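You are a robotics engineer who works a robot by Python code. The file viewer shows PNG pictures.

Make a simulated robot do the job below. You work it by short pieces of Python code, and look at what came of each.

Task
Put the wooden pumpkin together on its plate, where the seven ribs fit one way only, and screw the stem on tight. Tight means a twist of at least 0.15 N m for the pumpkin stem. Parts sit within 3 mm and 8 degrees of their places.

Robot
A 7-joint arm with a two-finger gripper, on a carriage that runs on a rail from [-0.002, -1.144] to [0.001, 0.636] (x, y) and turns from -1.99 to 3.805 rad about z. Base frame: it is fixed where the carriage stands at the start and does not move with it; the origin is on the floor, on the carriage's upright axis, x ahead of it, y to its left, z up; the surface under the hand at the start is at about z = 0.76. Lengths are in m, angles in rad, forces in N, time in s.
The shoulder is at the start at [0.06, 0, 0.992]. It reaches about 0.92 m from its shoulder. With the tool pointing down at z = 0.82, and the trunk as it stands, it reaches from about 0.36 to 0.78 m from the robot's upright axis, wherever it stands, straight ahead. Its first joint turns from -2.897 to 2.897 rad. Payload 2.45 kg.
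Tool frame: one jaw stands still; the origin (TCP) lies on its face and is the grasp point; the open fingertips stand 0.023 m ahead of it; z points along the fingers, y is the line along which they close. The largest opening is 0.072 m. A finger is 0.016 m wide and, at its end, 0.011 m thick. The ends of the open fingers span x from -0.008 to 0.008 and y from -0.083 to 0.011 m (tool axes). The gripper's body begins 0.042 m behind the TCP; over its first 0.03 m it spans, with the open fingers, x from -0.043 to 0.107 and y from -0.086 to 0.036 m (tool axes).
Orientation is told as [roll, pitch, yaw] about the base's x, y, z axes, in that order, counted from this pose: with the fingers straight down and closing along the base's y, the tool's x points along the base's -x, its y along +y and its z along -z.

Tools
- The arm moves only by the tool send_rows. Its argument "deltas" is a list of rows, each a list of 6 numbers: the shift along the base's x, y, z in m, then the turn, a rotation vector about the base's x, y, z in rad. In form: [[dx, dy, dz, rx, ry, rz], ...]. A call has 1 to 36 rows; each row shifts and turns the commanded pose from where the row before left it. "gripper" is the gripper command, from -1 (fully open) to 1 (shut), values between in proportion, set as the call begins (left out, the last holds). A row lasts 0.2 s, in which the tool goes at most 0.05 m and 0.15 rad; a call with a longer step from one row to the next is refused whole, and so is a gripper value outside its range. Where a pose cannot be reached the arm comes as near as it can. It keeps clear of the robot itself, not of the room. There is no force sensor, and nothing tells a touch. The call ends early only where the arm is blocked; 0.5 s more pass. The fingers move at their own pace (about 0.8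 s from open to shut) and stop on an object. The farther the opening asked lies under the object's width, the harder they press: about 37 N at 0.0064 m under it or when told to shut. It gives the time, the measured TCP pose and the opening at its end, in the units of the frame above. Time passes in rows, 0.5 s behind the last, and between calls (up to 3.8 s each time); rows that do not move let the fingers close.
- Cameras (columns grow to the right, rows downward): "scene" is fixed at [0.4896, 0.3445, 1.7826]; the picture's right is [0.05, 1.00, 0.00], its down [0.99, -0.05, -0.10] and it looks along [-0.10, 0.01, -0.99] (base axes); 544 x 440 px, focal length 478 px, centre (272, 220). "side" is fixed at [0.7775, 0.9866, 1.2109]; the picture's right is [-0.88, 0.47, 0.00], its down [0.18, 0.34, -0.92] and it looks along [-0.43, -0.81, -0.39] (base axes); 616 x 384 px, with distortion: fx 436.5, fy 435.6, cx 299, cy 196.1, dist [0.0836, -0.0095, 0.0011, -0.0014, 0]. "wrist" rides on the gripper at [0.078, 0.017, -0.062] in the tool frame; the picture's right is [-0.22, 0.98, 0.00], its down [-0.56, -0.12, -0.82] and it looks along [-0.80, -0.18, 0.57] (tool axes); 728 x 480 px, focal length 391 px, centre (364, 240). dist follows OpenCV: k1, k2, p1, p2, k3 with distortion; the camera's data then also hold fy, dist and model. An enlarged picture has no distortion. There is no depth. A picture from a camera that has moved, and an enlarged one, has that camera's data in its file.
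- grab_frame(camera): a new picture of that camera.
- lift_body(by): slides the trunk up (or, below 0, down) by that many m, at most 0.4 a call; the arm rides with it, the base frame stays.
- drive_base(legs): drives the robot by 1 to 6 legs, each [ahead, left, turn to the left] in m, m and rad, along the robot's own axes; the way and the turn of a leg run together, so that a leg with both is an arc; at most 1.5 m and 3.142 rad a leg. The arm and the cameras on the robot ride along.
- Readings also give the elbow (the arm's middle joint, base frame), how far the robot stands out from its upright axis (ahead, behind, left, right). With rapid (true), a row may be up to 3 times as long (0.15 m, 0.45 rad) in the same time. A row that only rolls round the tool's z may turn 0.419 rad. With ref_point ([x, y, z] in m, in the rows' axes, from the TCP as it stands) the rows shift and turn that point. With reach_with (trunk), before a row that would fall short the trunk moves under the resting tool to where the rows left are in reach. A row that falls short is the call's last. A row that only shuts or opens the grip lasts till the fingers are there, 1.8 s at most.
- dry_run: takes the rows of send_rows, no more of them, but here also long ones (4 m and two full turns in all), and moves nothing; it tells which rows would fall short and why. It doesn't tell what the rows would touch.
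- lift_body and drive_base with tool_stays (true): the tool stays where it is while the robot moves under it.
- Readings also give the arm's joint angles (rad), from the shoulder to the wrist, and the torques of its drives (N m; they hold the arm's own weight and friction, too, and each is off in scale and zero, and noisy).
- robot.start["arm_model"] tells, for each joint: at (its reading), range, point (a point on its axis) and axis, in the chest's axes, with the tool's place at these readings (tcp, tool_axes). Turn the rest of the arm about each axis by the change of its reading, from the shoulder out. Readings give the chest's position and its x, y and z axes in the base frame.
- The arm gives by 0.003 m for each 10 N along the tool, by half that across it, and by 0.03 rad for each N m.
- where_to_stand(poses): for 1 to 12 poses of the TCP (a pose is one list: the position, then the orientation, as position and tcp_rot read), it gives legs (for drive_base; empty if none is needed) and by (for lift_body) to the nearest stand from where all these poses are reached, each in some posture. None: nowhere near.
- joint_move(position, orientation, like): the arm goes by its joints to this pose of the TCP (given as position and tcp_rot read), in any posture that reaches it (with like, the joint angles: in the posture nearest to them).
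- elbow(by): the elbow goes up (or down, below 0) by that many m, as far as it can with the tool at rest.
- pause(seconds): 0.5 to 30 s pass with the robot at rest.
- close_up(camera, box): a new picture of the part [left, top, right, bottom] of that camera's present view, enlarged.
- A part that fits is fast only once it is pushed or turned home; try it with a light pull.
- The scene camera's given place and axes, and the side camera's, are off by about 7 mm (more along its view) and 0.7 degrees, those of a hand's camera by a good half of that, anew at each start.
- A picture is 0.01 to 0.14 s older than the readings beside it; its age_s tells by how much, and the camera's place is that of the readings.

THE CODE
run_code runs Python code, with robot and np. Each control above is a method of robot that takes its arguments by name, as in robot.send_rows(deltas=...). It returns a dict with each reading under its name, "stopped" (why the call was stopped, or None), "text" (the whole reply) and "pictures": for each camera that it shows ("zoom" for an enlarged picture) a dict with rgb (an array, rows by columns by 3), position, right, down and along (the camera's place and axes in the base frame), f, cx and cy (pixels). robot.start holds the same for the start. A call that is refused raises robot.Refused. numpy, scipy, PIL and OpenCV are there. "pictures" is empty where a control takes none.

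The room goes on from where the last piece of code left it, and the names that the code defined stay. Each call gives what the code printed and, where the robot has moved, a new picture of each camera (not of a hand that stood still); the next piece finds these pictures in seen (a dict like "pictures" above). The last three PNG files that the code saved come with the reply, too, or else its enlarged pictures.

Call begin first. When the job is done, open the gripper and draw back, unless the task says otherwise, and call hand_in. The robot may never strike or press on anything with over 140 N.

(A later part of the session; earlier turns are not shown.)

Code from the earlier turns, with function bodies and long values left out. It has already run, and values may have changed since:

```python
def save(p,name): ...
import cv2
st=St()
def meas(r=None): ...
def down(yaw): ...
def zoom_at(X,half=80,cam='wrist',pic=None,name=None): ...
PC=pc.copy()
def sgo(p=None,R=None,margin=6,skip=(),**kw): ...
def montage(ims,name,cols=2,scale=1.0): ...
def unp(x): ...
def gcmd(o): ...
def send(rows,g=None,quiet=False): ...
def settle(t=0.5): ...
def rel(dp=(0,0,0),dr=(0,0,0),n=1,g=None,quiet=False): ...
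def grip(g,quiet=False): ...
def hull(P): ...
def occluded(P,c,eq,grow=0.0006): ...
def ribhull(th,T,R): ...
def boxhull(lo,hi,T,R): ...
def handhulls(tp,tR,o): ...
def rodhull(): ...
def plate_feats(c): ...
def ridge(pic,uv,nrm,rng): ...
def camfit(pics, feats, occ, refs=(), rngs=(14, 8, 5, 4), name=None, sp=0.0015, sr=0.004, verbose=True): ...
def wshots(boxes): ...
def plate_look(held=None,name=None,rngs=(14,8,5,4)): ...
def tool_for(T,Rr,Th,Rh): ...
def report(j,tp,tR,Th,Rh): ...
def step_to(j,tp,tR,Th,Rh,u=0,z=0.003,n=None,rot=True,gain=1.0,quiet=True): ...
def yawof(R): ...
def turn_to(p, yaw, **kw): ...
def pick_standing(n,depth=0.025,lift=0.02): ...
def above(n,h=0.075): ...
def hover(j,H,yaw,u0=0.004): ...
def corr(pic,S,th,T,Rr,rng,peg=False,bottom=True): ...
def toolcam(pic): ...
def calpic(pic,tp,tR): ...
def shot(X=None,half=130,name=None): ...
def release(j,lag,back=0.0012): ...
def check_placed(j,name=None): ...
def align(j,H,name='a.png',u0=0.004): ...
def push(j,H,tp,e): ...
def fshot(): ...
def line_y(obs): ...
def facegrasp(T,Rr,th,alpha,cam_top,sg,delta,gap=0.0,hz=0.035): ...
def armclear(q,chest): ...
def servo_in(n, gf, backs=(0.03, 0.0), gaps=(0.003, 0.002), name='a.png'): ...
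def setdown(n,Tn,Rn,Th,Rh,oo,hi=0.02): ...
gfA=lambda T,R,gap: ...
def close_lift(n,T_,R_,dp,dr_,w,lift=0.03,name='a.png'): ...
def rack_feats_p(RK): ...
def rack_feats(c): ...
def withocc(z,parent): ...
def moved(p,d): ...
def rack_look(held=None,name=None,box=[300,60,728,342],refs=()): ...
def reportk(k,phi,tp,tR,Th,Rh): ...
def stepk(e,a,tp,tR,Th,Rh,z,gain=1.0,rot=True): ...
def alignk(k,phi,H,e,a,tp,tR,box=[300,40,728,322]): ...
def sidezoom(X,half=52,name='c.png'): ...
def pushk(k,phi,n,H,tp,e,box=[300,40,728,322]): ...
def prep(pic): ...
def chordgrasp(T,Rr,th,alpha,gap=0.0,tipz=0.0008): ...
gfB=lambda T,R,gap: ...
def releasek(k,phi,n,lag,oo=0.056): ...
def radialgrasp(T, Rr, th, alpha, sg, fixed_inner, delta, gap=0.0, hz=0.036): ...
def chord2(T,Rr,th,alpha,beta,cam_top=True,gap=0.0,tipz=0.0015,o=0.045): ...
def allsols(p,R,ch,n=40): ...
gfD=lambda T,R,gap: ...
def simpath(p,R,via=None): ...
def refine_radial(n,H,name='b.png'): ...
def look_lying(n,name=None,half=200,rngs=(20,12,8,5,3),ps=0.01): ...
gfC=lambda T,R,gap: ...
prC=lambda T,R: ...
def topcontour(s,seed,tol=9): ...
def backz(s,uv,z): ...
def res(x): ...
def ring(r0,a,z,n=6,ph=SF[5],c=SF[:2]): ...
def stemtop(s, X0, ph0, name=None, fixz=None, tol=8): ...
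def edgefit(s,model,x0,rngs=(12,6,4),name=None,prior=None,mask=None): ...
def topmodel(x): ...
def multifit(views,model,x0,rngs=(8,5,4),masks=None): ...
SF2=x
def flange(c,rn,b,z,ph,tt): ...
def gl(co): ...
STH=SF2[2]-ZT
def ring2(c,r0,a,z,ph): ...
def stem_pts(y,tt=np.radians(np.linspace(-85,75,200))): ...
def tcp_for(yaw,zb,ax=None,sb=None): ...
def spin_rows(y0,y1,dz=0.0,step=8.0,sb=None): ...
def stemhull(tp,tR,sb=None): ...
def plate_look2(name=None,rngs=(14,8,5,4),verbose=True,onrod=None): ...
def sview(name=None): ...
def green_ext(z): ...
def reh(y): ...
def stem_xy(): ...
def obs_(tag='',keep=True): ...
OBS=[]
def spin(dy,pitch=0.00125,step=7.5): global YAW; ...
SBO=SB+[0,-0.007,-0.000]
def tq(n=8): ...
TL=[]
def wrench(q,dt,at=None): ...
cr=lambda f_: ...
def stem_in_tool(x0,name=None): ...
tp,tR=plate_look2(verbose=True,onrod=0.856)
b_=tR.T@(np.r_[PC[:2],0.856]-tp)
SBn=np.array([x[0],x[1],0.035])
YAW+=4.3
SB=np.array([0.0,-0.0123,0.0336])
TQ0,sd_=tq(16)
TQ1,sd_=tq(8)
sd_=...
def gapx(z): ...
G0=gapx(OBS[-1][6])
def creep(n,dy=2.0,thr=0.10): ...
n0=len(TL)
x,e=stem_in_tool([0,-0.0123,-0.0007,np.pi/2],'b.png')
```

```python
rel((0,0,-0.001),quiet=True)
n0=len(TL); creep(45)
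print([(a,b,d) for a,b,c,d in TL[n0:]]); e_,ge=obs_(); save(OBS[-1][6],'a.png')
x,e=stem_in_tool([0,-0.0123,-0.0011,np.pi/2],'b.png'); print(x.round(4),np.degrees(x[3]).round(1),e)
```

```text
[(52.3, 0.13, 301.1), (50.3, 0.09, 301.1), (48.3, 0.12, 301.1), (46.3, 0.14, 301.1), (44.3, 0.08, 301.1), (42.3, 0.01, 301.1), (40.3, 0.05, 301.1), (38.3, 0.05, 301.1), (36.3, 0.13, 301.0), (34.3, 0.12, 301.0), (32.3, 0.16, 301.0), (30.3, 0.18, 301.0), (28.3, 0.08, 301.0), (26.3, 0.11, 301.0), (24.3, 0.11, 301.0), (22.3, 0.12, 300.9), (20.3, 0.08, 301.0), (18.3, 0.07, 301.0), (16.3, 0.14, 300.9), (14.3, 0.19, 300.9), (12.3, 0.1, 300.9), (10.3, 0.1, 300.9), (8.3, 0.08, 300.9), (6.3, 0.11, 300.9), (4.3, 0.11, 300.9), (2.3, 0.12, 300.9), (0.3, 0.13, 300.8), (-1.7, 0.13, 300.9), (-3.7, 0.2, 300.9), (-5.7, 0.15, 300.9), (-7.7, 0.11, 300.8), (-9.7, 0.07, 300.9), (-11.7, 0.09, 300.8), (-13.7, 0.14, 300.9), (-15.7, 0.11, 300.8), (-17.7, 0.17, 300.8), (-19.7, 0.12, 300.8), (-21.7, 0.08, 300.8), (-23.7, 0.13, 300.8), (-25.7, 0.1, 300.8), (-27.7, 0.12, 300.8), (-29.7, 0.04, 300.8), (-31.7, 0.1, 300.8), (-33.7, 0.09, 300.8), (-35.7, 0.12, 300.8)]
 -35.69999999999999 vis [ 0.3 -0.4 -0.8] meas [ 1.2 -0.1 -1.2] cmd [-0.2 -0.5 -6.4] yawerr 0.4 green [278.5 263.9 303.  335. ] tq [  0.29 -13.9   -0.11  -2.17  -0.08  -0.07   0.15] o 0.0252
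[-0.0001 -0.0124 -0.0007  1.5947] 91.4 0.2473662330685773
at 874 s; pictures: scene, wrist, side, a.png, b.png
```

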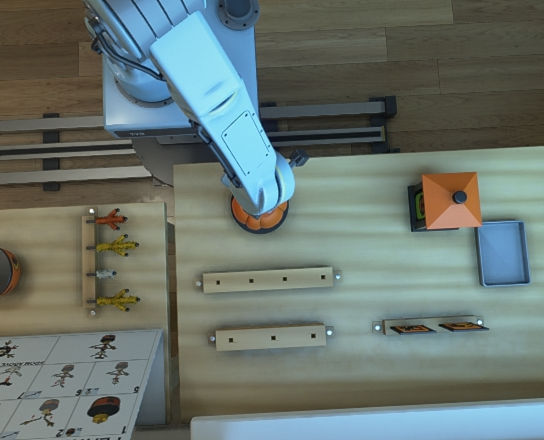

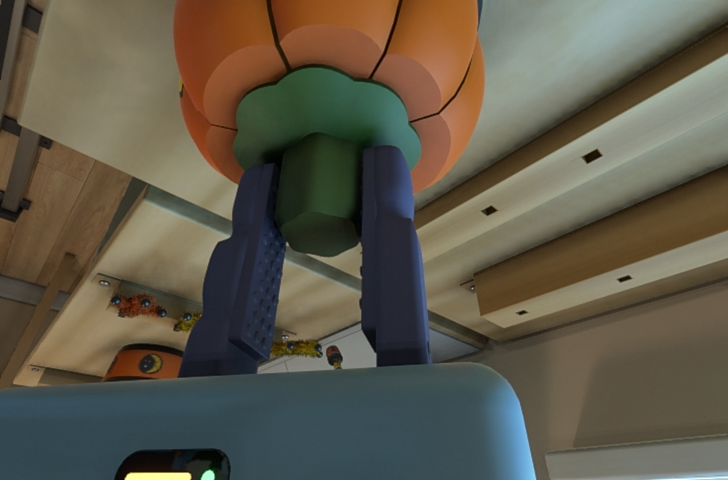

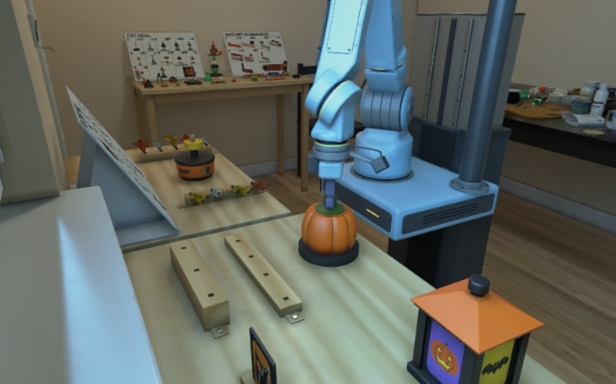

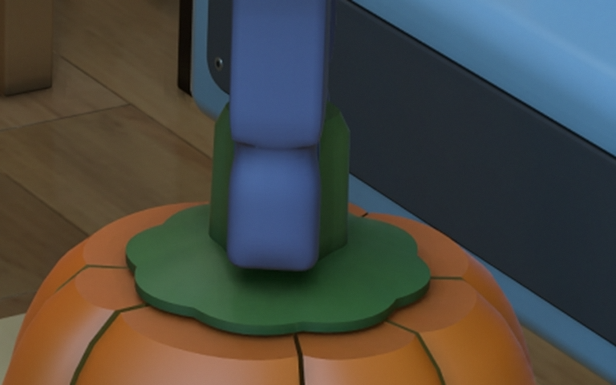

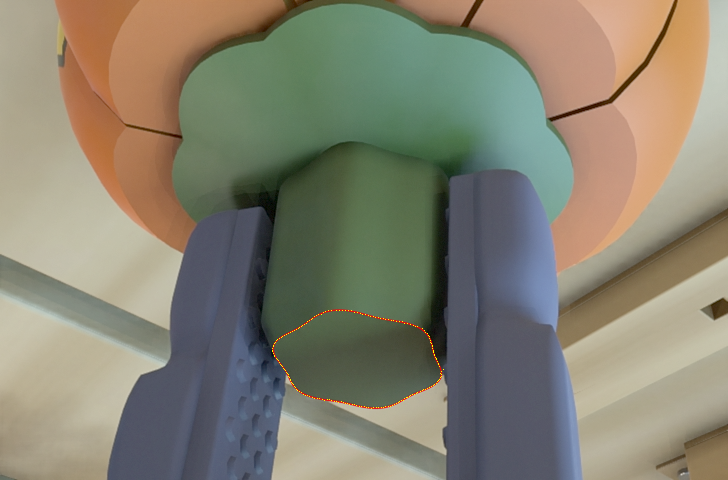

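```python
n0=len(TL); creep(58)
print([(a,b,d) for a,b,c,d in TL[n0:]]); e_,ge=obs_(); save(OBS[-1][6],'a.png')
x,e=stem_in_tool([0,-0.0123,-0.0011,np.pi/2],'b.png'); print(x.round(4),np.degrees(x[3]).round(1),e)
```

```text
-125.69999999999999 0.23 [  0.17 -13.    -0.44  -2.86   0.07  -0.2    0.08]
[(-37.7, 0.05, 300.8), (-39.7, 0.11, 300.8), (-41.7, 0.1, 300.8), (-43.7, 0.14, 300.8), (-45.7, 0.09, 300.8), (-47.7, 0.12, 300.8), (-49.7, 0.11, 300.8), (-51.7, 0.11, 300.8), (-53.7, 0.07, 300.8), (-55.7, 0.13, 300.8), (-57.7, 0.14, 300.8), (-59.7, 0.15, 300.8), (-61.7, 0.13, 300.8), (-63.7, 0.12, 300.8), (-65.7, 0.11, 300.8), (-67.7, 0.1, 300.8), (-69.7, 0.05, 300.8), (-71.7, 0.08, 300.8), (-73.7, 0.12, 300.8), (-75.7, 0.04, 300.8), (-77.7, 0.07, 300.8), (-79.7, 0.11, 300.8), (-81.7, 0.11, 300.8), (-83.7, 0.1, 300.8), (-85.7, 0.09, 300.8), (-87.7, 0.12, 300.8), (-89.7, 0.11, 300.8), (-91.7, 0.12, 300.8), (-93.7, 0.14, 300.8), (-95.7, 0.15, 300.8), (-97.7, 0.07, 300.8), (-99.7, 0.13, 300.8), (-101.7, 0.08, 300.8), (-103.7, 0.11, 300.8), (-105.7, 0.1, 300.8), (-107.7, 0.15, 300.9), (-109.7, 0.1, 300.9), (-111.7, 0.19, 300.9), (-113.7, 0.09, 300.9), (-115.7, 0.18, 300.9), (-117.7, 0.12, 300.9), (-119.7, 0.12, 300.9), (-121.7, 0.05, 300.9), (-123.7, 0.07, 300.9), (-125.7, 0.23, 300.9), (-127.7, 0.14, 300.9), (-129.7, 0.02, 300.9), (-131.7, 0.17, 300.9), (-133.7, 0.04, 300.9), (-135.7, 0.09, 300.9), (-137.7, 0.17, 300.9), (-139.7, 0.16, 300.9), (-141.7, 0.14, 300.9), (-143.7, 0.16, 300.9), (-145.7, 0.2, 300.9), (-147.7, 0.14, 300.9), (-149.7, 0.09, 300.9), (-151.7, 0.06, 300.9)]
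 -151.7 vis [-0.2 -0.3 -0.8] meas [-0.2 -1.2 -0.9] cmd [-0.2 -0.5 -6.8] yawerr 0.6 green [277.  265.2 306.  339. ] tq [ -1.2  -12.87  -0.65  -2.15   0.08   0.15   0.13] o 0.0252
[ 0.0008 -0.0121 -0.0014  1.5896] 91.1 0.24001863665618914
at 904 s; pictures: scene, wrist, side, a.png, b.png
```

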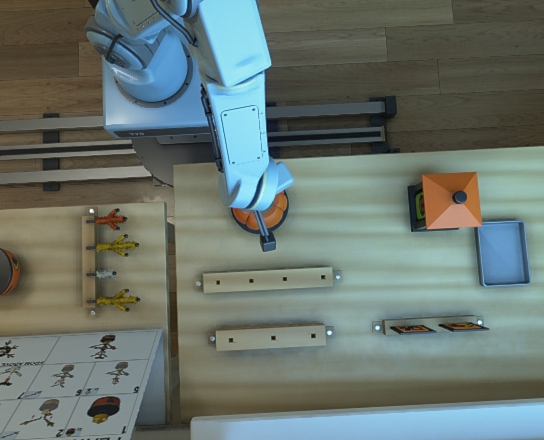

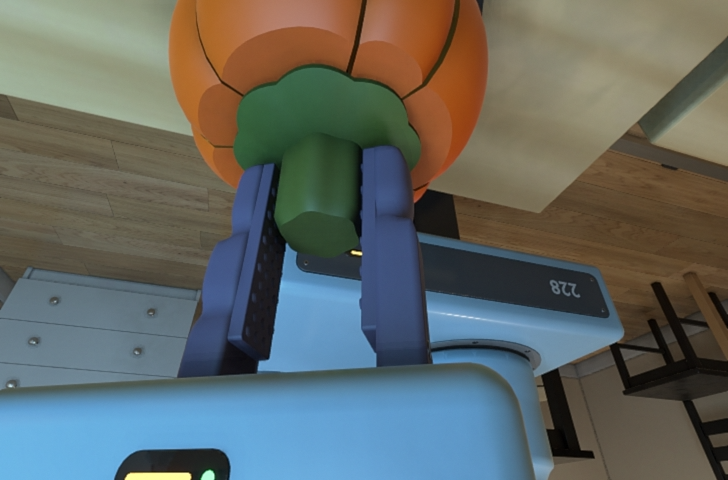

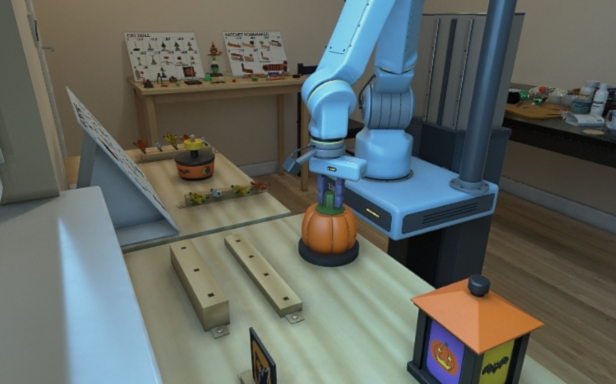

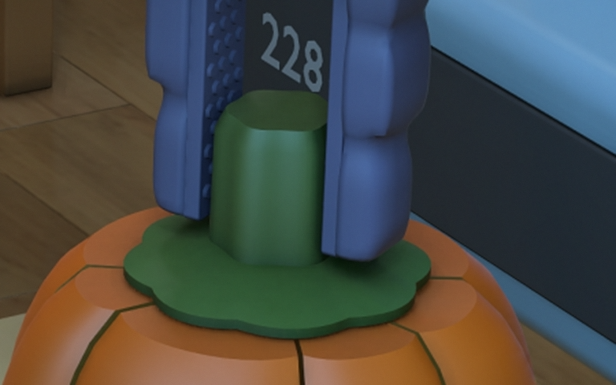

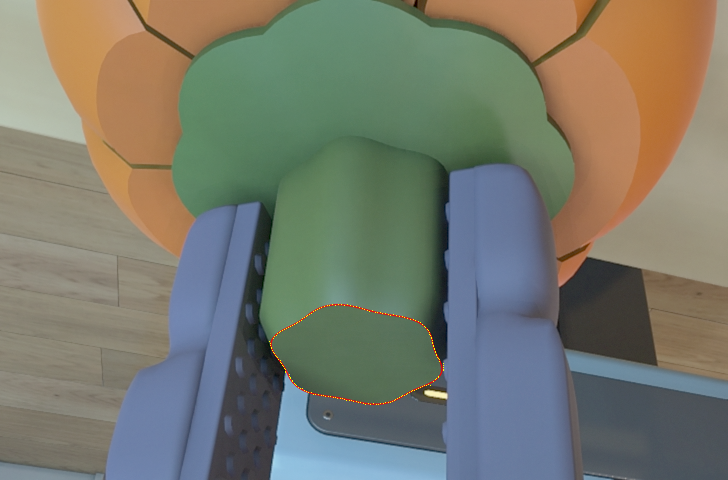

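```python
def regrip(back,press=0.005):
    global YAW,TQ0,G0
    mp,mR=meas(); dz=float(np.clip(mp[2]-st.p[2],0,0.007)); rel((0,0,dz),n=3,quiet=True)
    grip(gcmd(0.040),quiet=True)
    rel(st.R[:,1]*0.007+[0,0,0.0005],n=2,quiet=True)
    send(spin_rows(YAW,YAW+back,sb=SB+[0,-0.007,0],step=8),quiet=True); YAW+=back
    tp,tR=plate_look2(verbose=False,onrod=0.855); b_=tR.T@(np.r_[PC[:2],0.8552]-tp)
    x,e=stem_in_tool([b_[0],b_[1],b_[2]-STH,np.pi/2]); print(b_.round(4),x.round(4),np.degrees(x[3]).round(1),e)
    assert abs(x[3]-np.pi/2)<0.15 and e<0.6
    d=90-np.degrees(x[3]); send(spin_rows(YAW,YAW+d,sb=np.r_[x[:2],0.035],step=3),quiet=True); YAW+=d
    rel(st.R@np.array([x[0],x[1]+0.0128+0.003,x[2]+0.001]),n=2,quiet=True)
    x,e=stem_in_tool([0,-0.0158,-0.001,np.pi/2],'b.png'); print(x.round(4),np.degrees(x[3]).round(1),e)
    rel(st.R@np.array([x[0],x[1]+0.0128,0.0]),n=2,quiet=True)
    TQ0,sd_=tq(16); print('free',TQ0.round(3),sd_.round(3))
    grip(gcmd(0.029),quiet=True); grip(1.0,quiet=True); rel(-st.R[:,1]*0.0004,quiet=True)
    rel((0,0,-press),n=4,quiet=True); TQ2,sd_=tq(8); print('pressed',TQ2.round(3),wrench(st.last['joint angles'],TQ2-TQ0).round(2))
    obs_(); G0=gapx(OBS[-1][6]); print(G0)
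regrip(300)
n0=len(TL); creep(45)
print([(a,b,d) for a,b,c,d in TL[n0:]]); e_,ge=obs_(); save(OBS[-1][6],'a.png')
x,e=stem_in_tool([0,-0.0123,-0.0011,np.pi/2],'b.png'); print(x.round(4),np.degrees(x[3]).round(1),e)
```

```text
[-0.0001 -0.0191  0.0372] [ 0.0001 -0.0189  0.0026  1.5911] 91.2 0.243677532637955
[-0.0005 -0.0164 -0.0011  1.5762] 90.3 0.24828608430266977
free [ -0.078 -14.905   3.211  -3.949  -0.096  -0.359   0.096] [0.215 0.207 0.143 0.211 0.02  0.042 0.027]
pressed [ -0.377 -11.582   2.34   -2.039  -0.07   -0.444   0.07 ] [ -0.35   0.72 -11.67   0.05  -0.07   0.02]
 147.13512349180866 vis [-0.2 -0.1 -1.8] meas [ 0.6 -1.8 -1.7] cmd [-0.5 -0.3 -9. ] yawerr 0.3 green [278.  264.8 306.  338. ] tq [ -0.69 -11.35   2.02  -2.01  -0.04  -0.36   0.04] o 0.0254
[300.2, 437.2]
[(np.float64(145.1), 0.11, 300.1), (np.float64(143.1), 0.11, 300.1), (np.float64(141.1), 0.14, 300.1), (np.float64(139.1), 0.18, 300.1), (np.float64(137.1), 0.15, 300.1), (np.float64(135.1), 0.13, 300.1), (np.float64(133.1), 0.12, 300.1), (np.float64(131.1), 0.1, 300.1), (np.float64(129.1), 0.16, 300.1), (np.float64(127.1), 0.16, 300.1), (np.float64(125.1), 0.12, 300.1), (np.float64(123.1), 0.06, 300.1), (np.float64(121.1), 0.09, 300.1), (np.float64(119.1), 0.1, 300.1), (np.float64(117.1), 0.12, 300.1), (np.float64(115.1), 0.11, 300.1), (np.float64(113.1), 0.09, 300.1), (np.float64(111.1), 0.11, 300.0), (np.float64(109.1), 0.12, 300.1), (np.float64(107.1), 0.18, 300.0), (np.float64(105.1), 0.02, 300.0), (np.float64(103.1), 0.11, 300.0), (np.float64(101.1), 0.1, 300.0), (np.float64(99.1), 0.11, 300.0), (np.float64(97.1), 0.08, 300.0), (np.float64(95.1), 0.17, 300.0), (np.float64(93.1), 0.12, 300.0), (np.float64(91.1), 0.12, 300.0), (np.float64(89.1), 0.13, 300.0), (np.float64(87.1), 0.06, 300.0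), (np.float64(85.1), 0.1, 300.0), (np.float64(83.1), 0.11, 300.0), (np.float64(81.1), 0.08, 300.0), (np.float64(79.1), 0.1, 300.0), (np.float64(77.1), 0.13, 300.0), (np.float64(75.1), 0.13, 299.9), (np.float64(73.1), 0.07, 299.9), (np.float64(71.1), 0.13, 299.9), (np.float64(69.1), 0.07, 299.9), (np.float64(67.1), 0.08, 299.9), (np.float64(65.1), 0.16, 299.9), (np.float64(63.1), 0.21, 299.9), (np.float64(61.1), 0.13, 299.9), (np.float64(59.1), 0.09, 299.9), (np.float64(57.1), 0.16, 299.9)]
 57.135123491808656 vis [ 0.   0.  -2.6] meas [-0.1 -0.8 -3.4] cmd [-0.5 -0.3 -9.3] yawerr 0.2 green [277.  265.9 306.  339. ] tq [  0.43 -12.7   -0.08  -1.95  -0.18   0.2    0.18] o 0.0254
[ 0.0005 -0.0123 -0.0027  1.5386] 88.2 0.2390399833941667
at 954 s; pictures: scene, wrist, side, a.png, b.png
```

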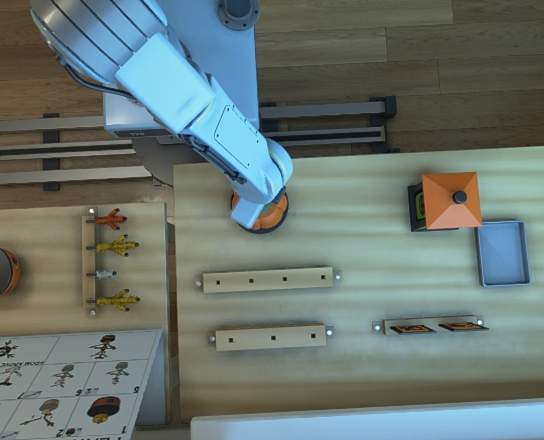

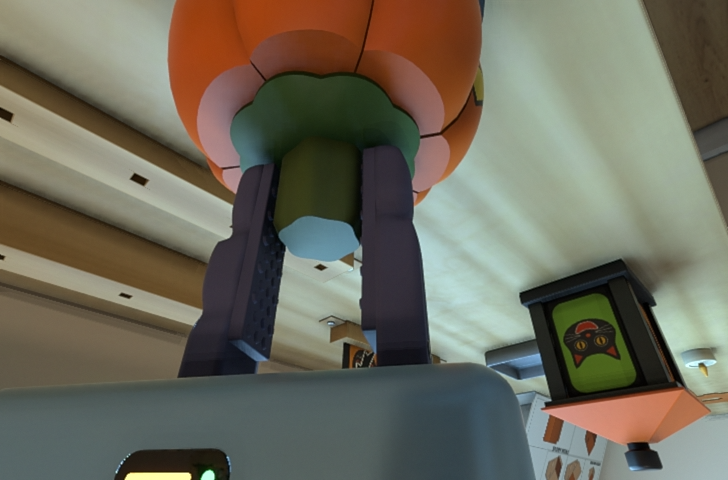

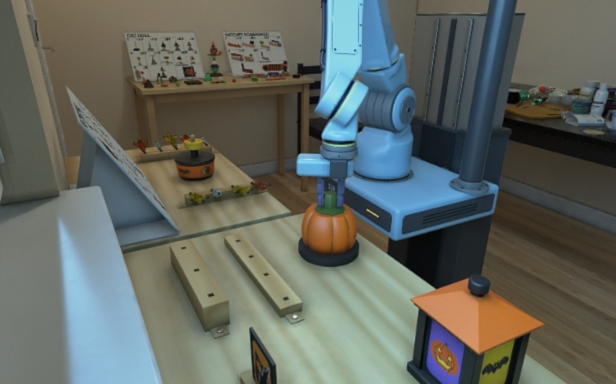

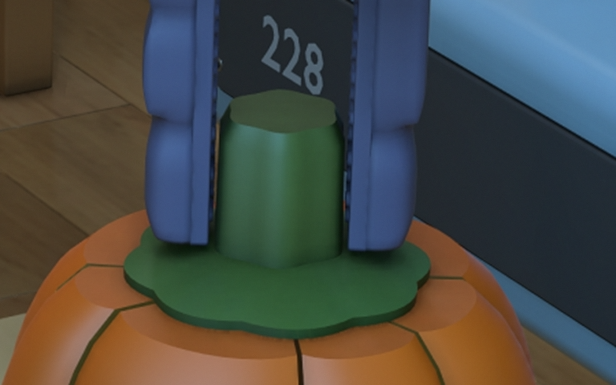

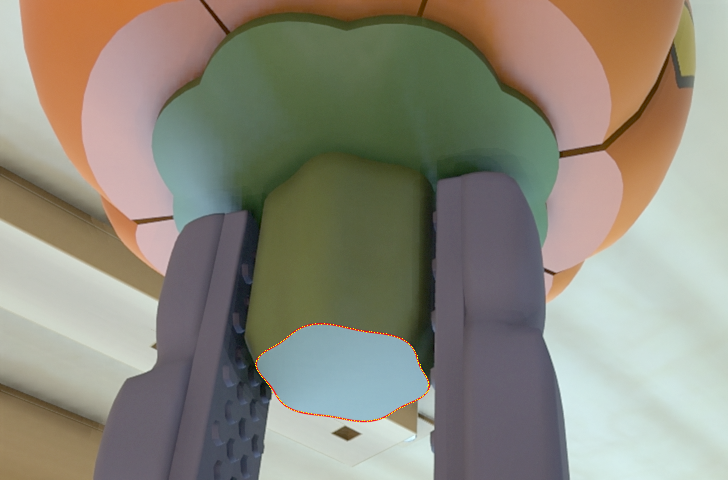

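```python
YAW=float(YAW); n0=len(TL); creep(45)
print([(a,b,d) for a,b,c,d in TL[n0:]]); e_,ge=obs_(); save(OBS[-1][6],'a.png')
x,e=stem_in_tool([0,-0.0123,-0.0027,np.pi/2],'b.png'); print(x.round(4),np.degrees(x[3]).round(1),e)
```

```text
17.135123491808656 0.23 [ -0.26 -13.19   0.94  -2.22   0.03   0.06   0.17]
15.135123491808656 0.26 [  0.85 -12.82  -0.01  -1.85  -0.02   0.29   0.22]
[(55.1, 0.08, 299.9), (53.1, 0.1, 299.9), (51.1, 0.13, 299.8), (49.1, 0.15, 299.8), (47.1, 0.13, 299.8), (45.1, 0.11, 299.8), (43.1, 0.12, 299.8), (41.1, 0.11, 299.8), (39.1, 0.15, 299.8), (37.1, 0.13, 299.8), (35.1, 0.16, 299.8), (33.1, 0.1, 299.8), (31.1, 0.11, 299.8), (29.1, 0.16, 299.8), (27.1, 0.15, 299.8), (25.1, 0.17, 299.7), (23.1, 0.21, 299.7), (21.1, 0.19, 299.6), (19.1, 0.2, 299.7), (17.1, 0.23, 299.4), (15.1, 0.26, 299.3)]
 15.135123491808656 vis [ 0.2 -0.1 -3. ] meas [ 0.3 -1.  -2.4] cmd [-0.5 -0.3 -9.5] yawerr 0.5 green [277. 267. 302. 339.] tq [  1.34 -13.15   0.22  -1.95   0.07   0.25   0.15] o 0.0254
[ 0.0006 -0.0122 -0.0028  1.5251] 87.4 0.24125081730364686
at 968 s; pictures: scene, wrist, side, a.png, b.png
```

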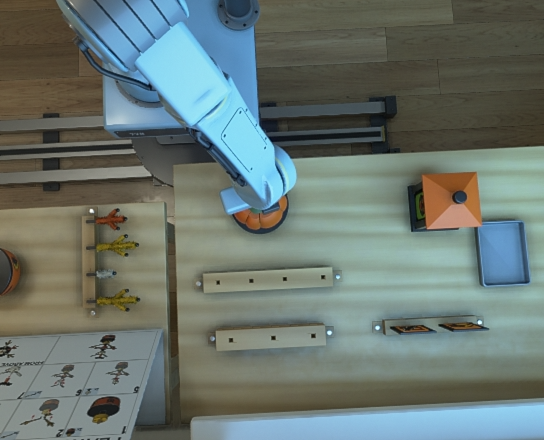

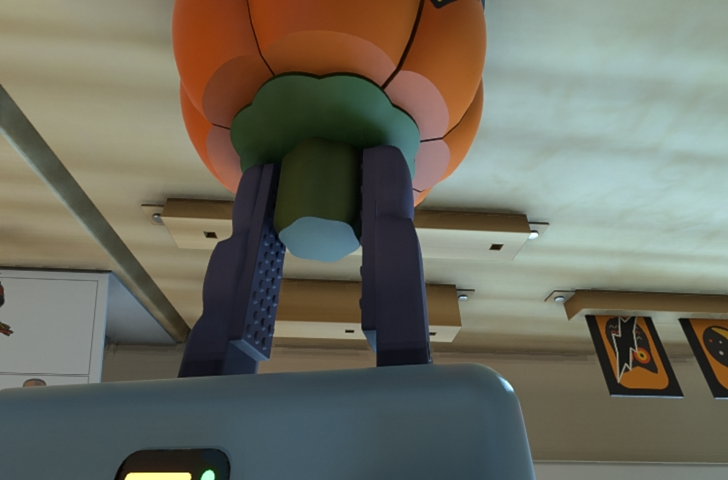

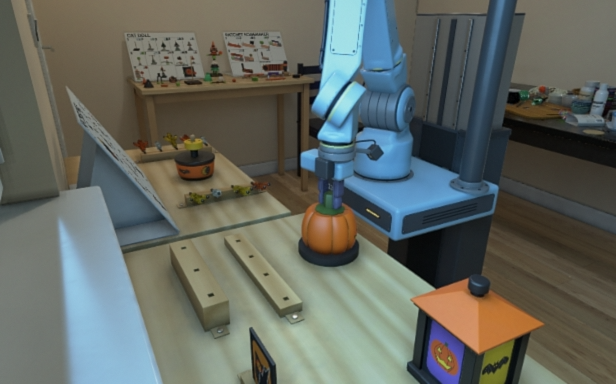

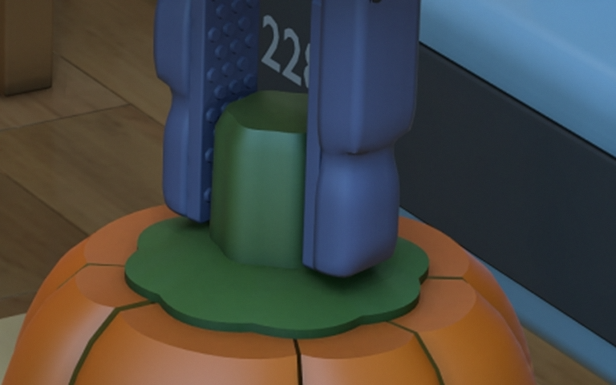

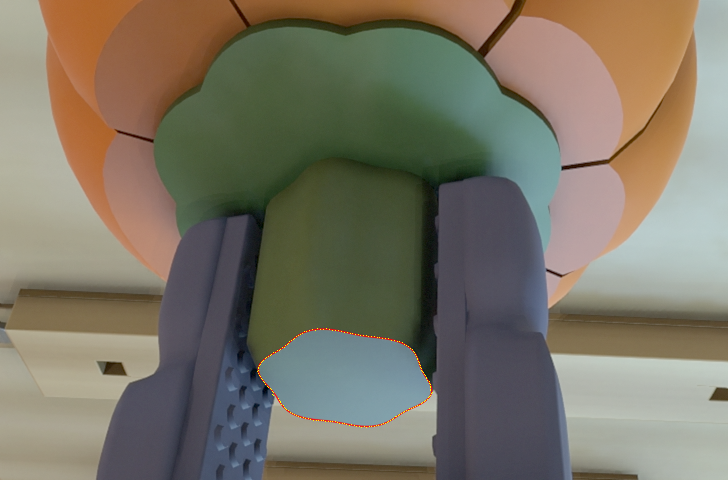

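```python
rel((0,0,-0.0015),n=2,quiet=True)
TF=np.array([-0.04,-14.9,1.65,-4.28,-0.06,-0.07,0.075])
for i_ in range(14):
    r=spin(-2,step=2); m_,_=tq(6); m_=(m_*6+np.array(r['joint torques']))/7; gx=gapx(sview())
    w_=wrench(st.last['joint angles'],m_-TF)
    print(round(YAW,1),'first',r['joint torques'][6],'mean q7 %.3f'%m_[6],'net %.3f'%(m_[6]-0.085),'wrench',w_.round(2),gx,r['opening'])
    if m_[6]-0.085>0.265 or abs(gx[0]-G0[0])>14: break
e_,ge=obs_(); save(OBS[-1][6],'a.png')
x,e=stem_in_tool([0,-0.0123,-0.003,np.pi/2],'b.png'); print(x.round(4),np.degrees(x[3]).round(1),e)
```

```text
13.1 first 0.27 mean q7 0.180 net 0.095 wrench [ -1.34  -1.62 -10.83   0.23  -0.12  -0.09] [298.8, 436.5] 0.0254
11.1 first 0.27 mean q7 0.259 net 0.174 wrench [ -0.77  -1.56 -11.01   0.17  -0.26  -0.17] [298.5, 436.4] 0.0254
9.1 first 0.34 mean q7 0.223 net 0.138 wrench [ -0.95  -1.33 -10.7    0.21  -0.11  -0.14] [298.4, 436.4] 0.0254
7.1 first 0.33 mean q7 0.267 net 0.182 wrench [ -1.47  -1.61 -10.87   0.24  -0.3   -0.17] [298.3, 436.4] 0.0254
5.1 first 0.37 mean q7 0.277 net 0.192 wrench [-1.42 -1.48 -8.13  0.22 -0.22 -0.18] [298.2, 436.4] 0.0254
3.1 first 0.31 mean q7 0.284 net 0.199 wrench [-0.9  -1.5  -7.53  0.22 -0.18 -0.2 ] [298.0, 436.4] 0.0254
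1.1 first 0.33 mean q7 0.260 net 0.175 wrench [-0.25 -1.97 -8.22  0.26 -0.12 -0.19] [297.8, 436.4] 0.0254
-0.9 first 0.32 mean q7 0.284 net 0.199 wrench [-0.17 -4.72 -7.83  0.23 -0.17 -0.21] [297.4, 436.4] 0.0254
-2.9 first 0.4 mean q7 0.317 net 0.232 wrench [-1.59 -4.04 -7.44  0.31 -0.2  -0.23] [297.1, 436.4] 0.0254
-4.9 first 0.33 mean q7 0.299 net 0.214 wrench [-0.24 -2.2  -7.83  0.26 -0.11 -0.23] [296.9, 436.3] 0.0254
-6.9 first 0.39 mean q7 0.317 net 0.232 wrench [-0.52 -1.32 -7.95  0.24 -0.17 -0.25] [296.7, 436.3] 0.0254
-8.9 first 0.39 mean q7 0.344 net 0.259 wrench [-1.13 -1.21 -7.49  0.31 -0.1  -0.27] [296.6, 436.2] 0.0254
-10.9 first 0.43 mean q7 0.384 net 0.299 wrench [-1.21 -4.77 -7.57  0.31 -0.19 -0.31] [296.4, 436.2] 0.0254
 -10.864876508191344 vis [-0.2  0.  -3.4] meas [ 1.  -0.3 -3. ] cmd [ -0.5  -0.3 -11. ] yawerr 0.7 green [278.5 267.  305.  338. ] tq [  1.22 -12.26  -0.31  -1.47   0.1    0.23   0.26] o 0.0254
[-0.0003 -0.0124 -0.0031  1.4388] 82.4 0.24427361534502334
at 1016 s; pictures: scene, wrist, side, a.png, b.png
```

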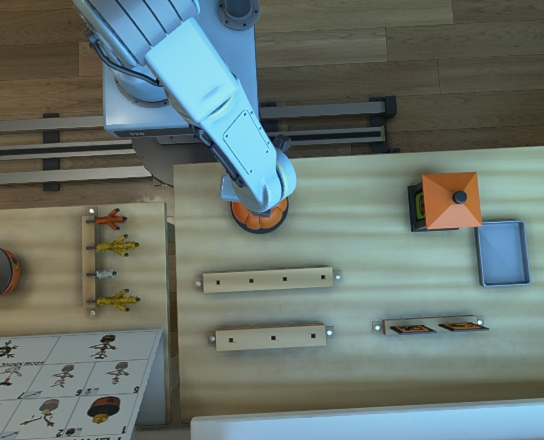

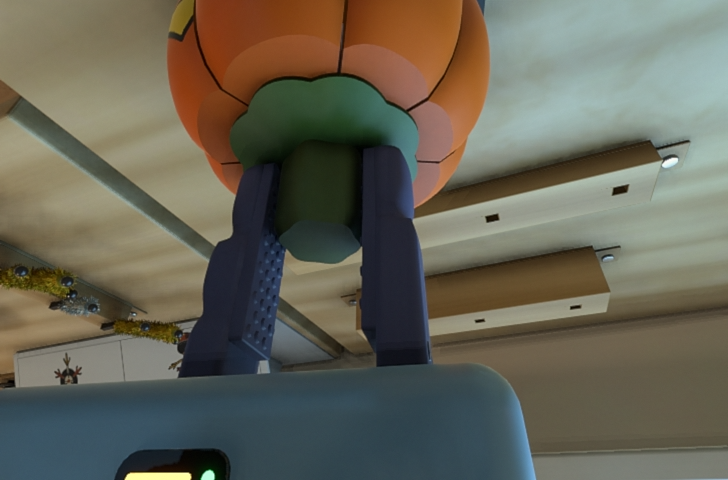

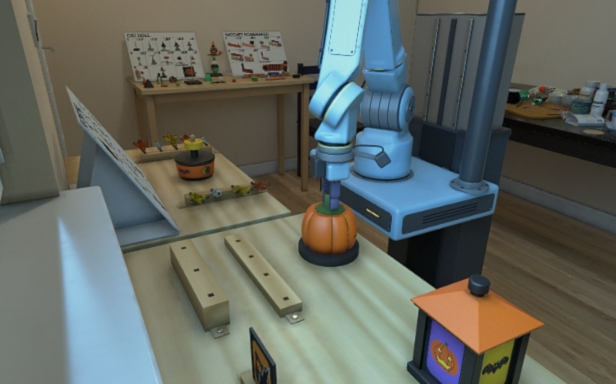

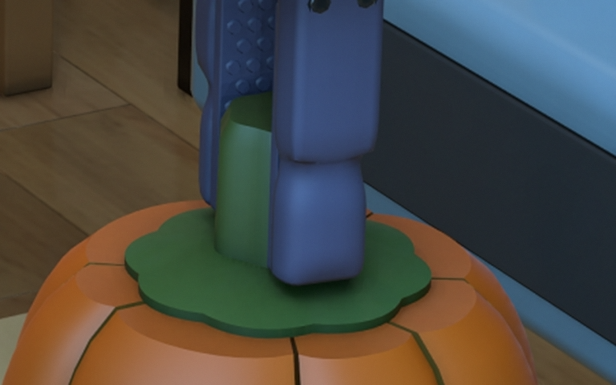

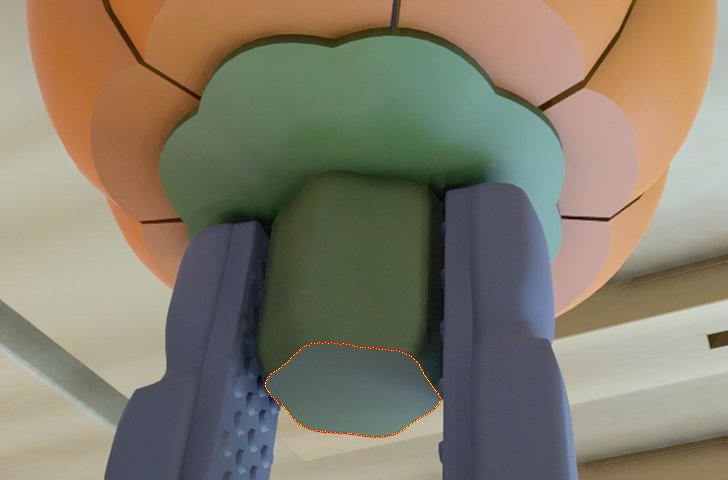

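```python
zA=sview()
rel((0,0,0.0065),n=4,quiet=True)
grip(gcmd(0.042),quiet=True)
rel(st.R[:,1]*0.007+[0,0,0.001],n=2,quiet=True)
TQe,sd_=tq(10); print('no load here',TQe.round(3))
zB=sview()
st.held=None
rel((0,0,0.05),n=4); st.K=0.4
settle(2.0); zC=sview()
print([green_ext(z_) for z_ in (zA,zB,zC)],[gapx(z_) for z_ in (zA,zB,zC)])
montage([np.asarray(z_['rgb']).astype(np.uint8) for z_ in (zA,zB,zC)],'a.png',cols=3)
bC=sidezoom([PC[0],PC[1],0.828],half=64,name='c.png')
```

```text
no load here [ -0.145 -16.349   0.682  -4.081  -0.073  -0.042   0.085]
at [0.3539 0.35   0.9407] [  0.1   0.1 -10.7] err mm [-0.2 -0.3  4.6] mrad [2. 1. 3.] open 0.0424 q [-0.55  0.3   0.12  2.25 -0.24  0.69  0.73]
[(np.float64(278.5), np.float64(266.9547619047619), np.int64(305), np.int64(338)), (np.float64(278.5), np.float64(267.14516129032256), np.int64(305), np.int64(338)), (np.float64(278.5), np.float64(267.14516129032256), np.int64(305), np.int64(338))] [[296.5, 436.3], [296.8, 436.4], [296.8, 436.4]]
at 1027 s; pictures: scene, wrist, side, a.png, c.png
```

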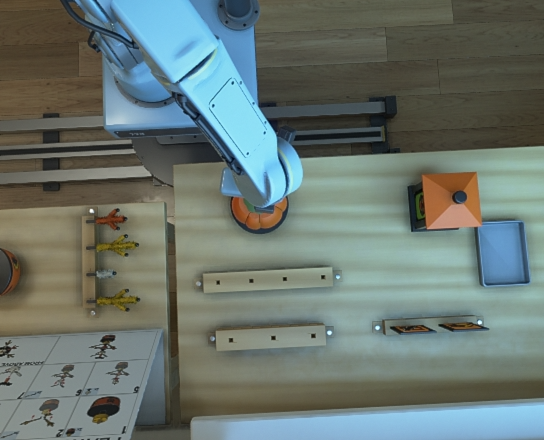

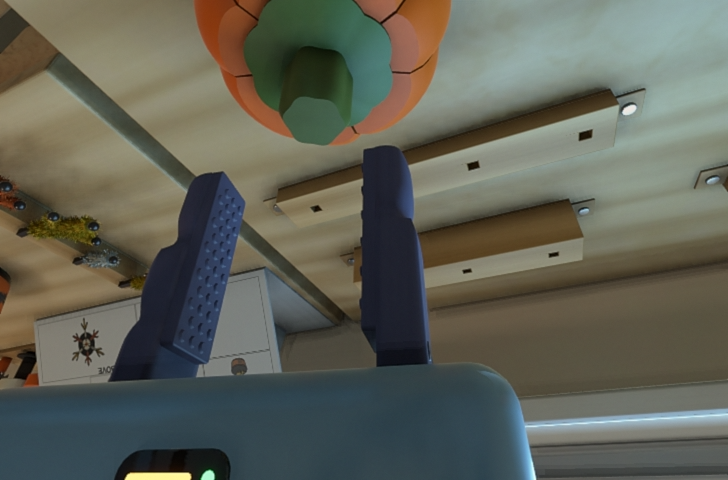

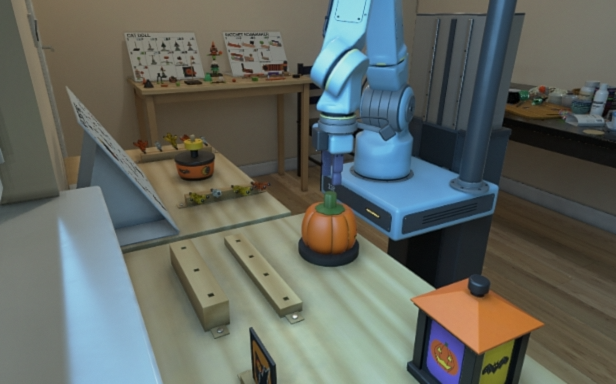

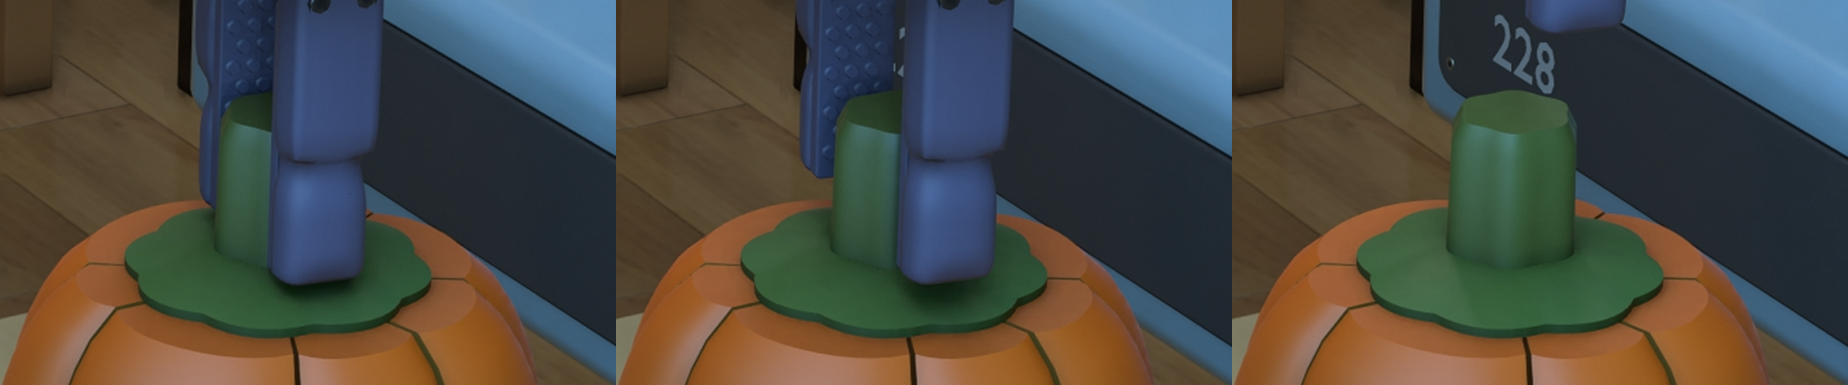

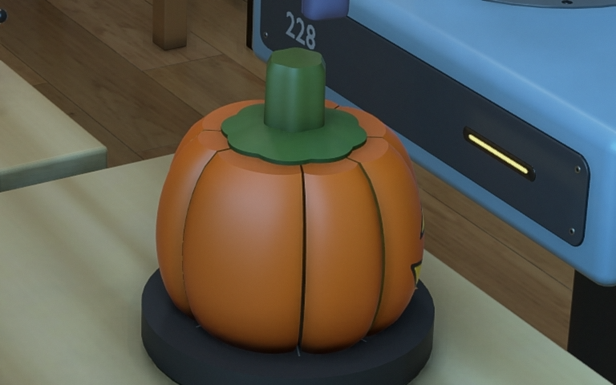

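```python
sgo(np.r_[st.p[:2],0.965],g=-1.0)
EV=[]
for yaw_ in(-90,60,175):
    R_=down(yaw_); p_=np.r_[PC[:2],0.955]+R_[:,0]*0.03+R_[:,1]*0.01
    turn_to(p_,yaw_,w=0.14,quiet=True); settle()
    s=shot(np.r_[PC[:2],0.83],half=190,name=None); EV.append(s)
    tp,tR=plate_look2(onrod=0.855)
montage([np.asarray(s['rgb']).astype(np.uint8) for s in EV],'a.png',cols=2)
```

```text
clear [(51.6, 'fix', 'p4'), (51.7, 'mov', 'p0')] at [0.3544 0.3484 0.9689] [  0.2   0.1 -10.8] err mm [ 0.3 -1.8  3.9] mrad [3. 1. 2.] open 0.0718 q [-0.54  0.25  0.13  2.21 -0.25  0.8   0.68]
cam n [ 7  0 90] med 0.41 inl 1.00 dx [-0.2  0.6 -0.6  0.4  0.7  1.5] sd [0.4 0.4 0.5 3.6 2.5 3.9]
cam n [ 3  0 87] med 0.35 inl 1.00 dx [-0.3  0.7 -0.6  0.9  0.1  1.4] sd [0.4 0.4 0.5 3.3 3.1 3.9]
cam n [ 2  0 88] med 0.43 inl 1.00 dx [-0.9  1.4 -0.7  1.7  0.3  0.9] sd [0.5 0.4 0.5 3.  3.7 3.9]
at 1041 s; pictures: scene, wrist, side, a.png
```

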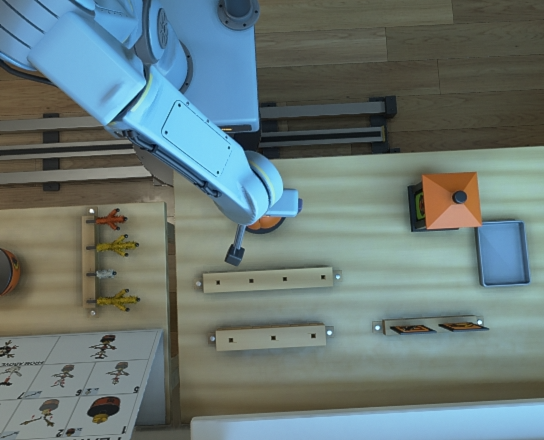

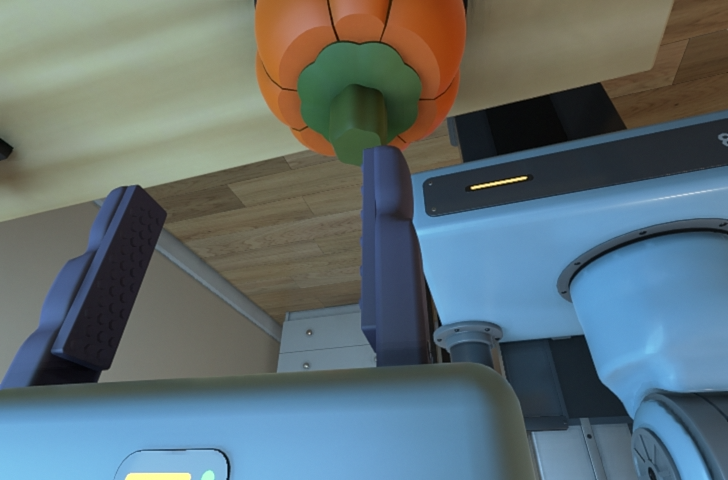

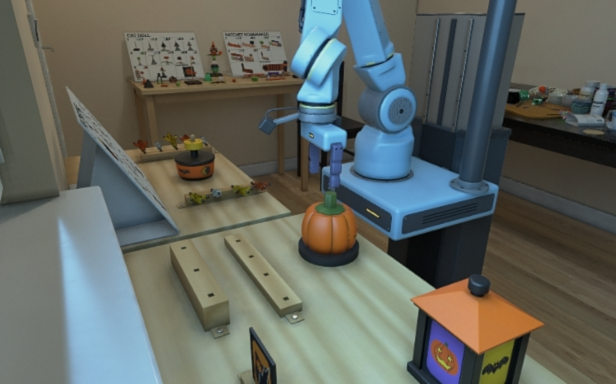

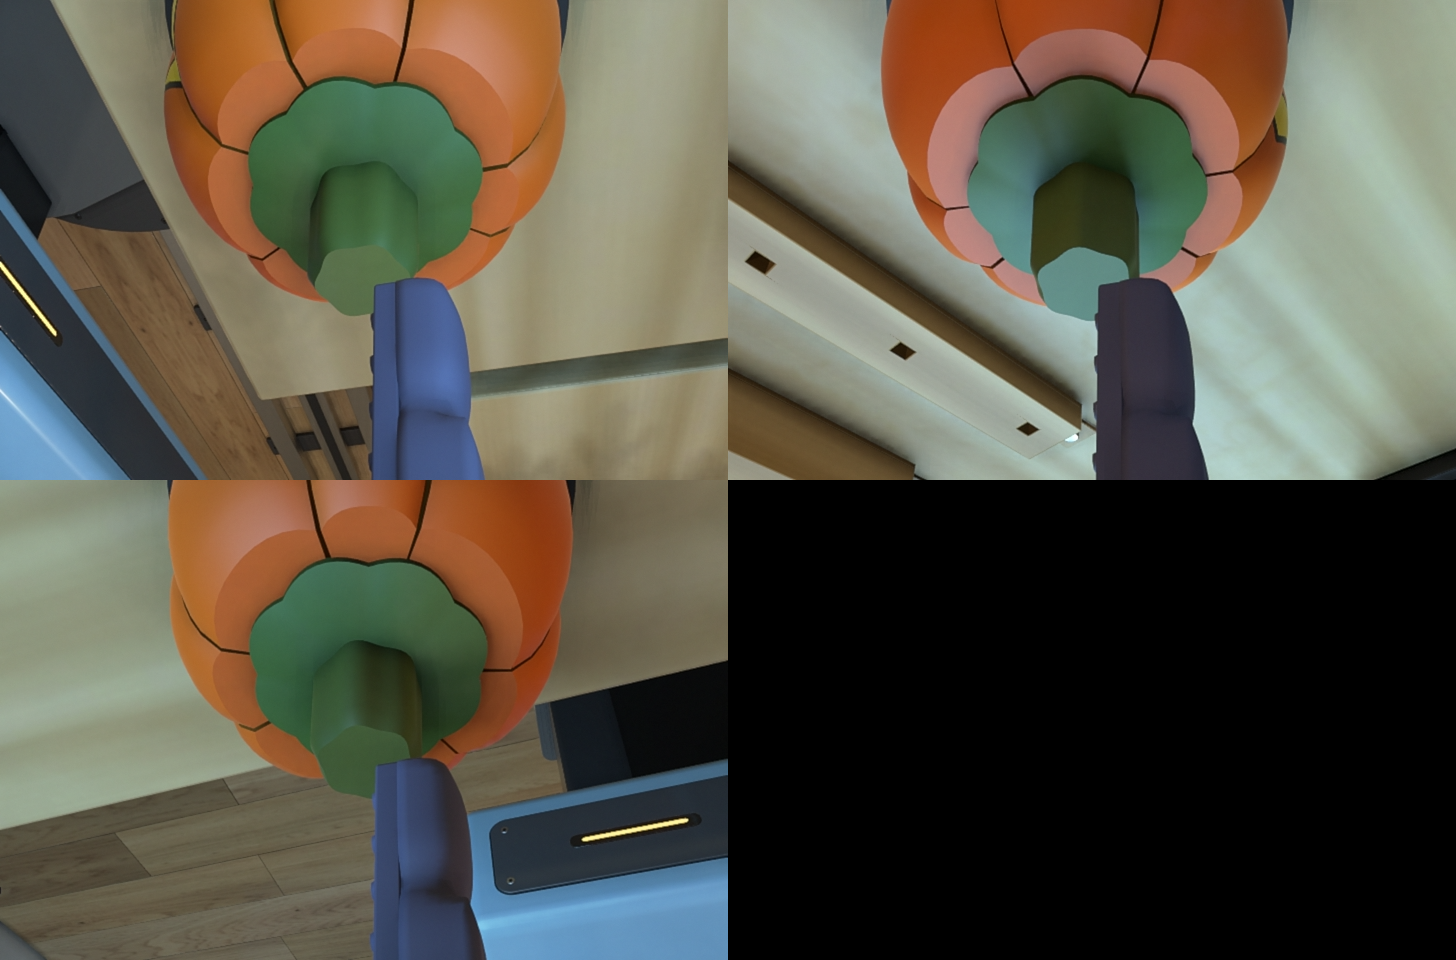

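```python
sgo(np.r_[st.p[:2],1.03],g=-1.0)
turn_to([0.45,0.16,1.04],90,w=0.14)
settle(3.0)
z=sview(); print(green_ext(z),gapx(z))
bC=sidezoom([PC[0],PC[1],0.825],half=70,name='c.png')
sc_=robot.grab_frame(camera='scene')['pictures']['scene']; zoom_at(np.r_[PC[:2],0.83],55,'scene',sc_,'b.png')
save(robot.start['pictures']['scene'],'a.png')
```

```text
clear [(70.0, 'fix', 'p2'), (70.5, 'fix', 'p1')] at [0.3789 0.3196 1.0309] [  0.1   0.3 175.2] err mm [-0.8  0.7  0.9] mrad [-3. -6.  3.] open 0.0718 q [ 0.22  0.22  0.89  2.11 -0.51  1.05 -2.54]
clear [(136.8, 'fix', 'p1'), (137.0, 'fix', 'p2')] at [0.4498 0.159  1.0394] [ 0.5  0.2 90.1] err mm [-0.2 -1.  -0.6] mrad [-3.  9.  1.] open 0.0718 q [ 0.35  0.2   0.51  2.04 -0.42  1.1  -1.65]
(np.float64(278.5), np.float64(267.14516129032256), np.int64(305), np.int64(338)) [296.8, 436.3]
at 1048 s; pictures: scene, wrist, side, c.png, b.png, a.png
```

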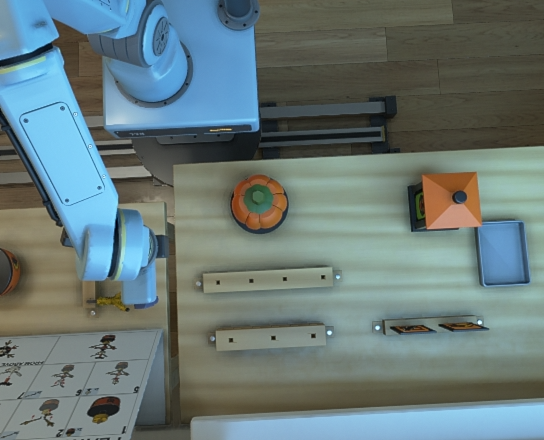

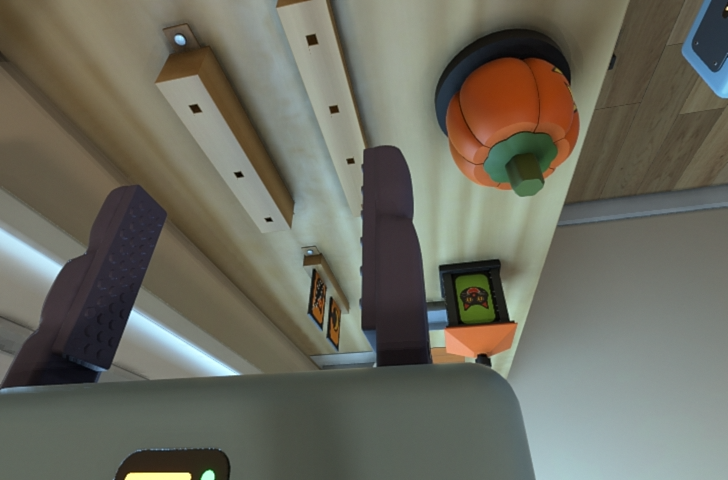

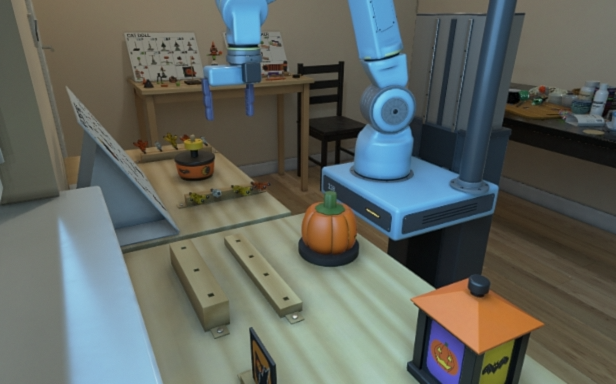

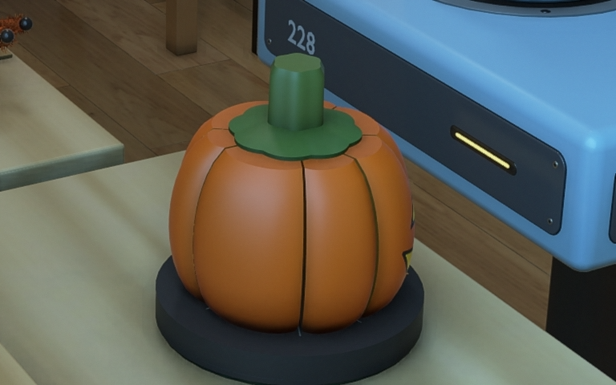

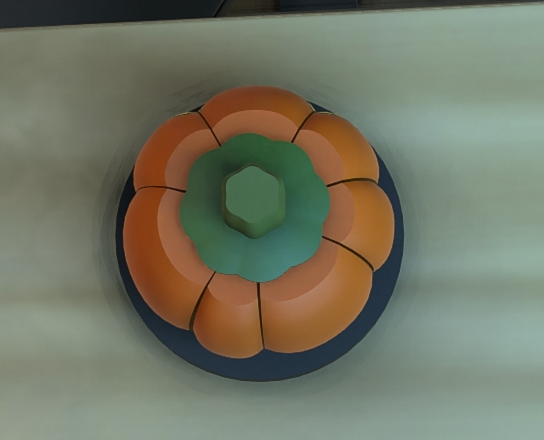

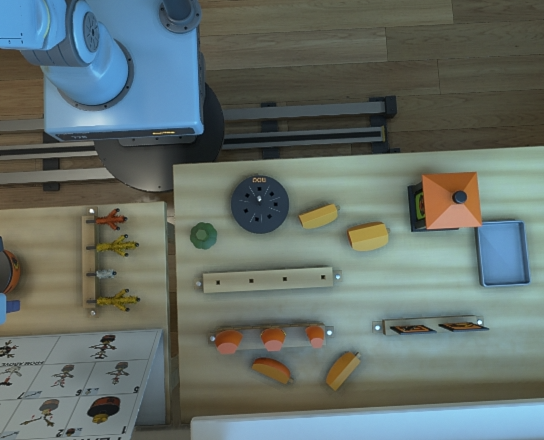

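Request:
hand_in()

```text
Handed in.
```

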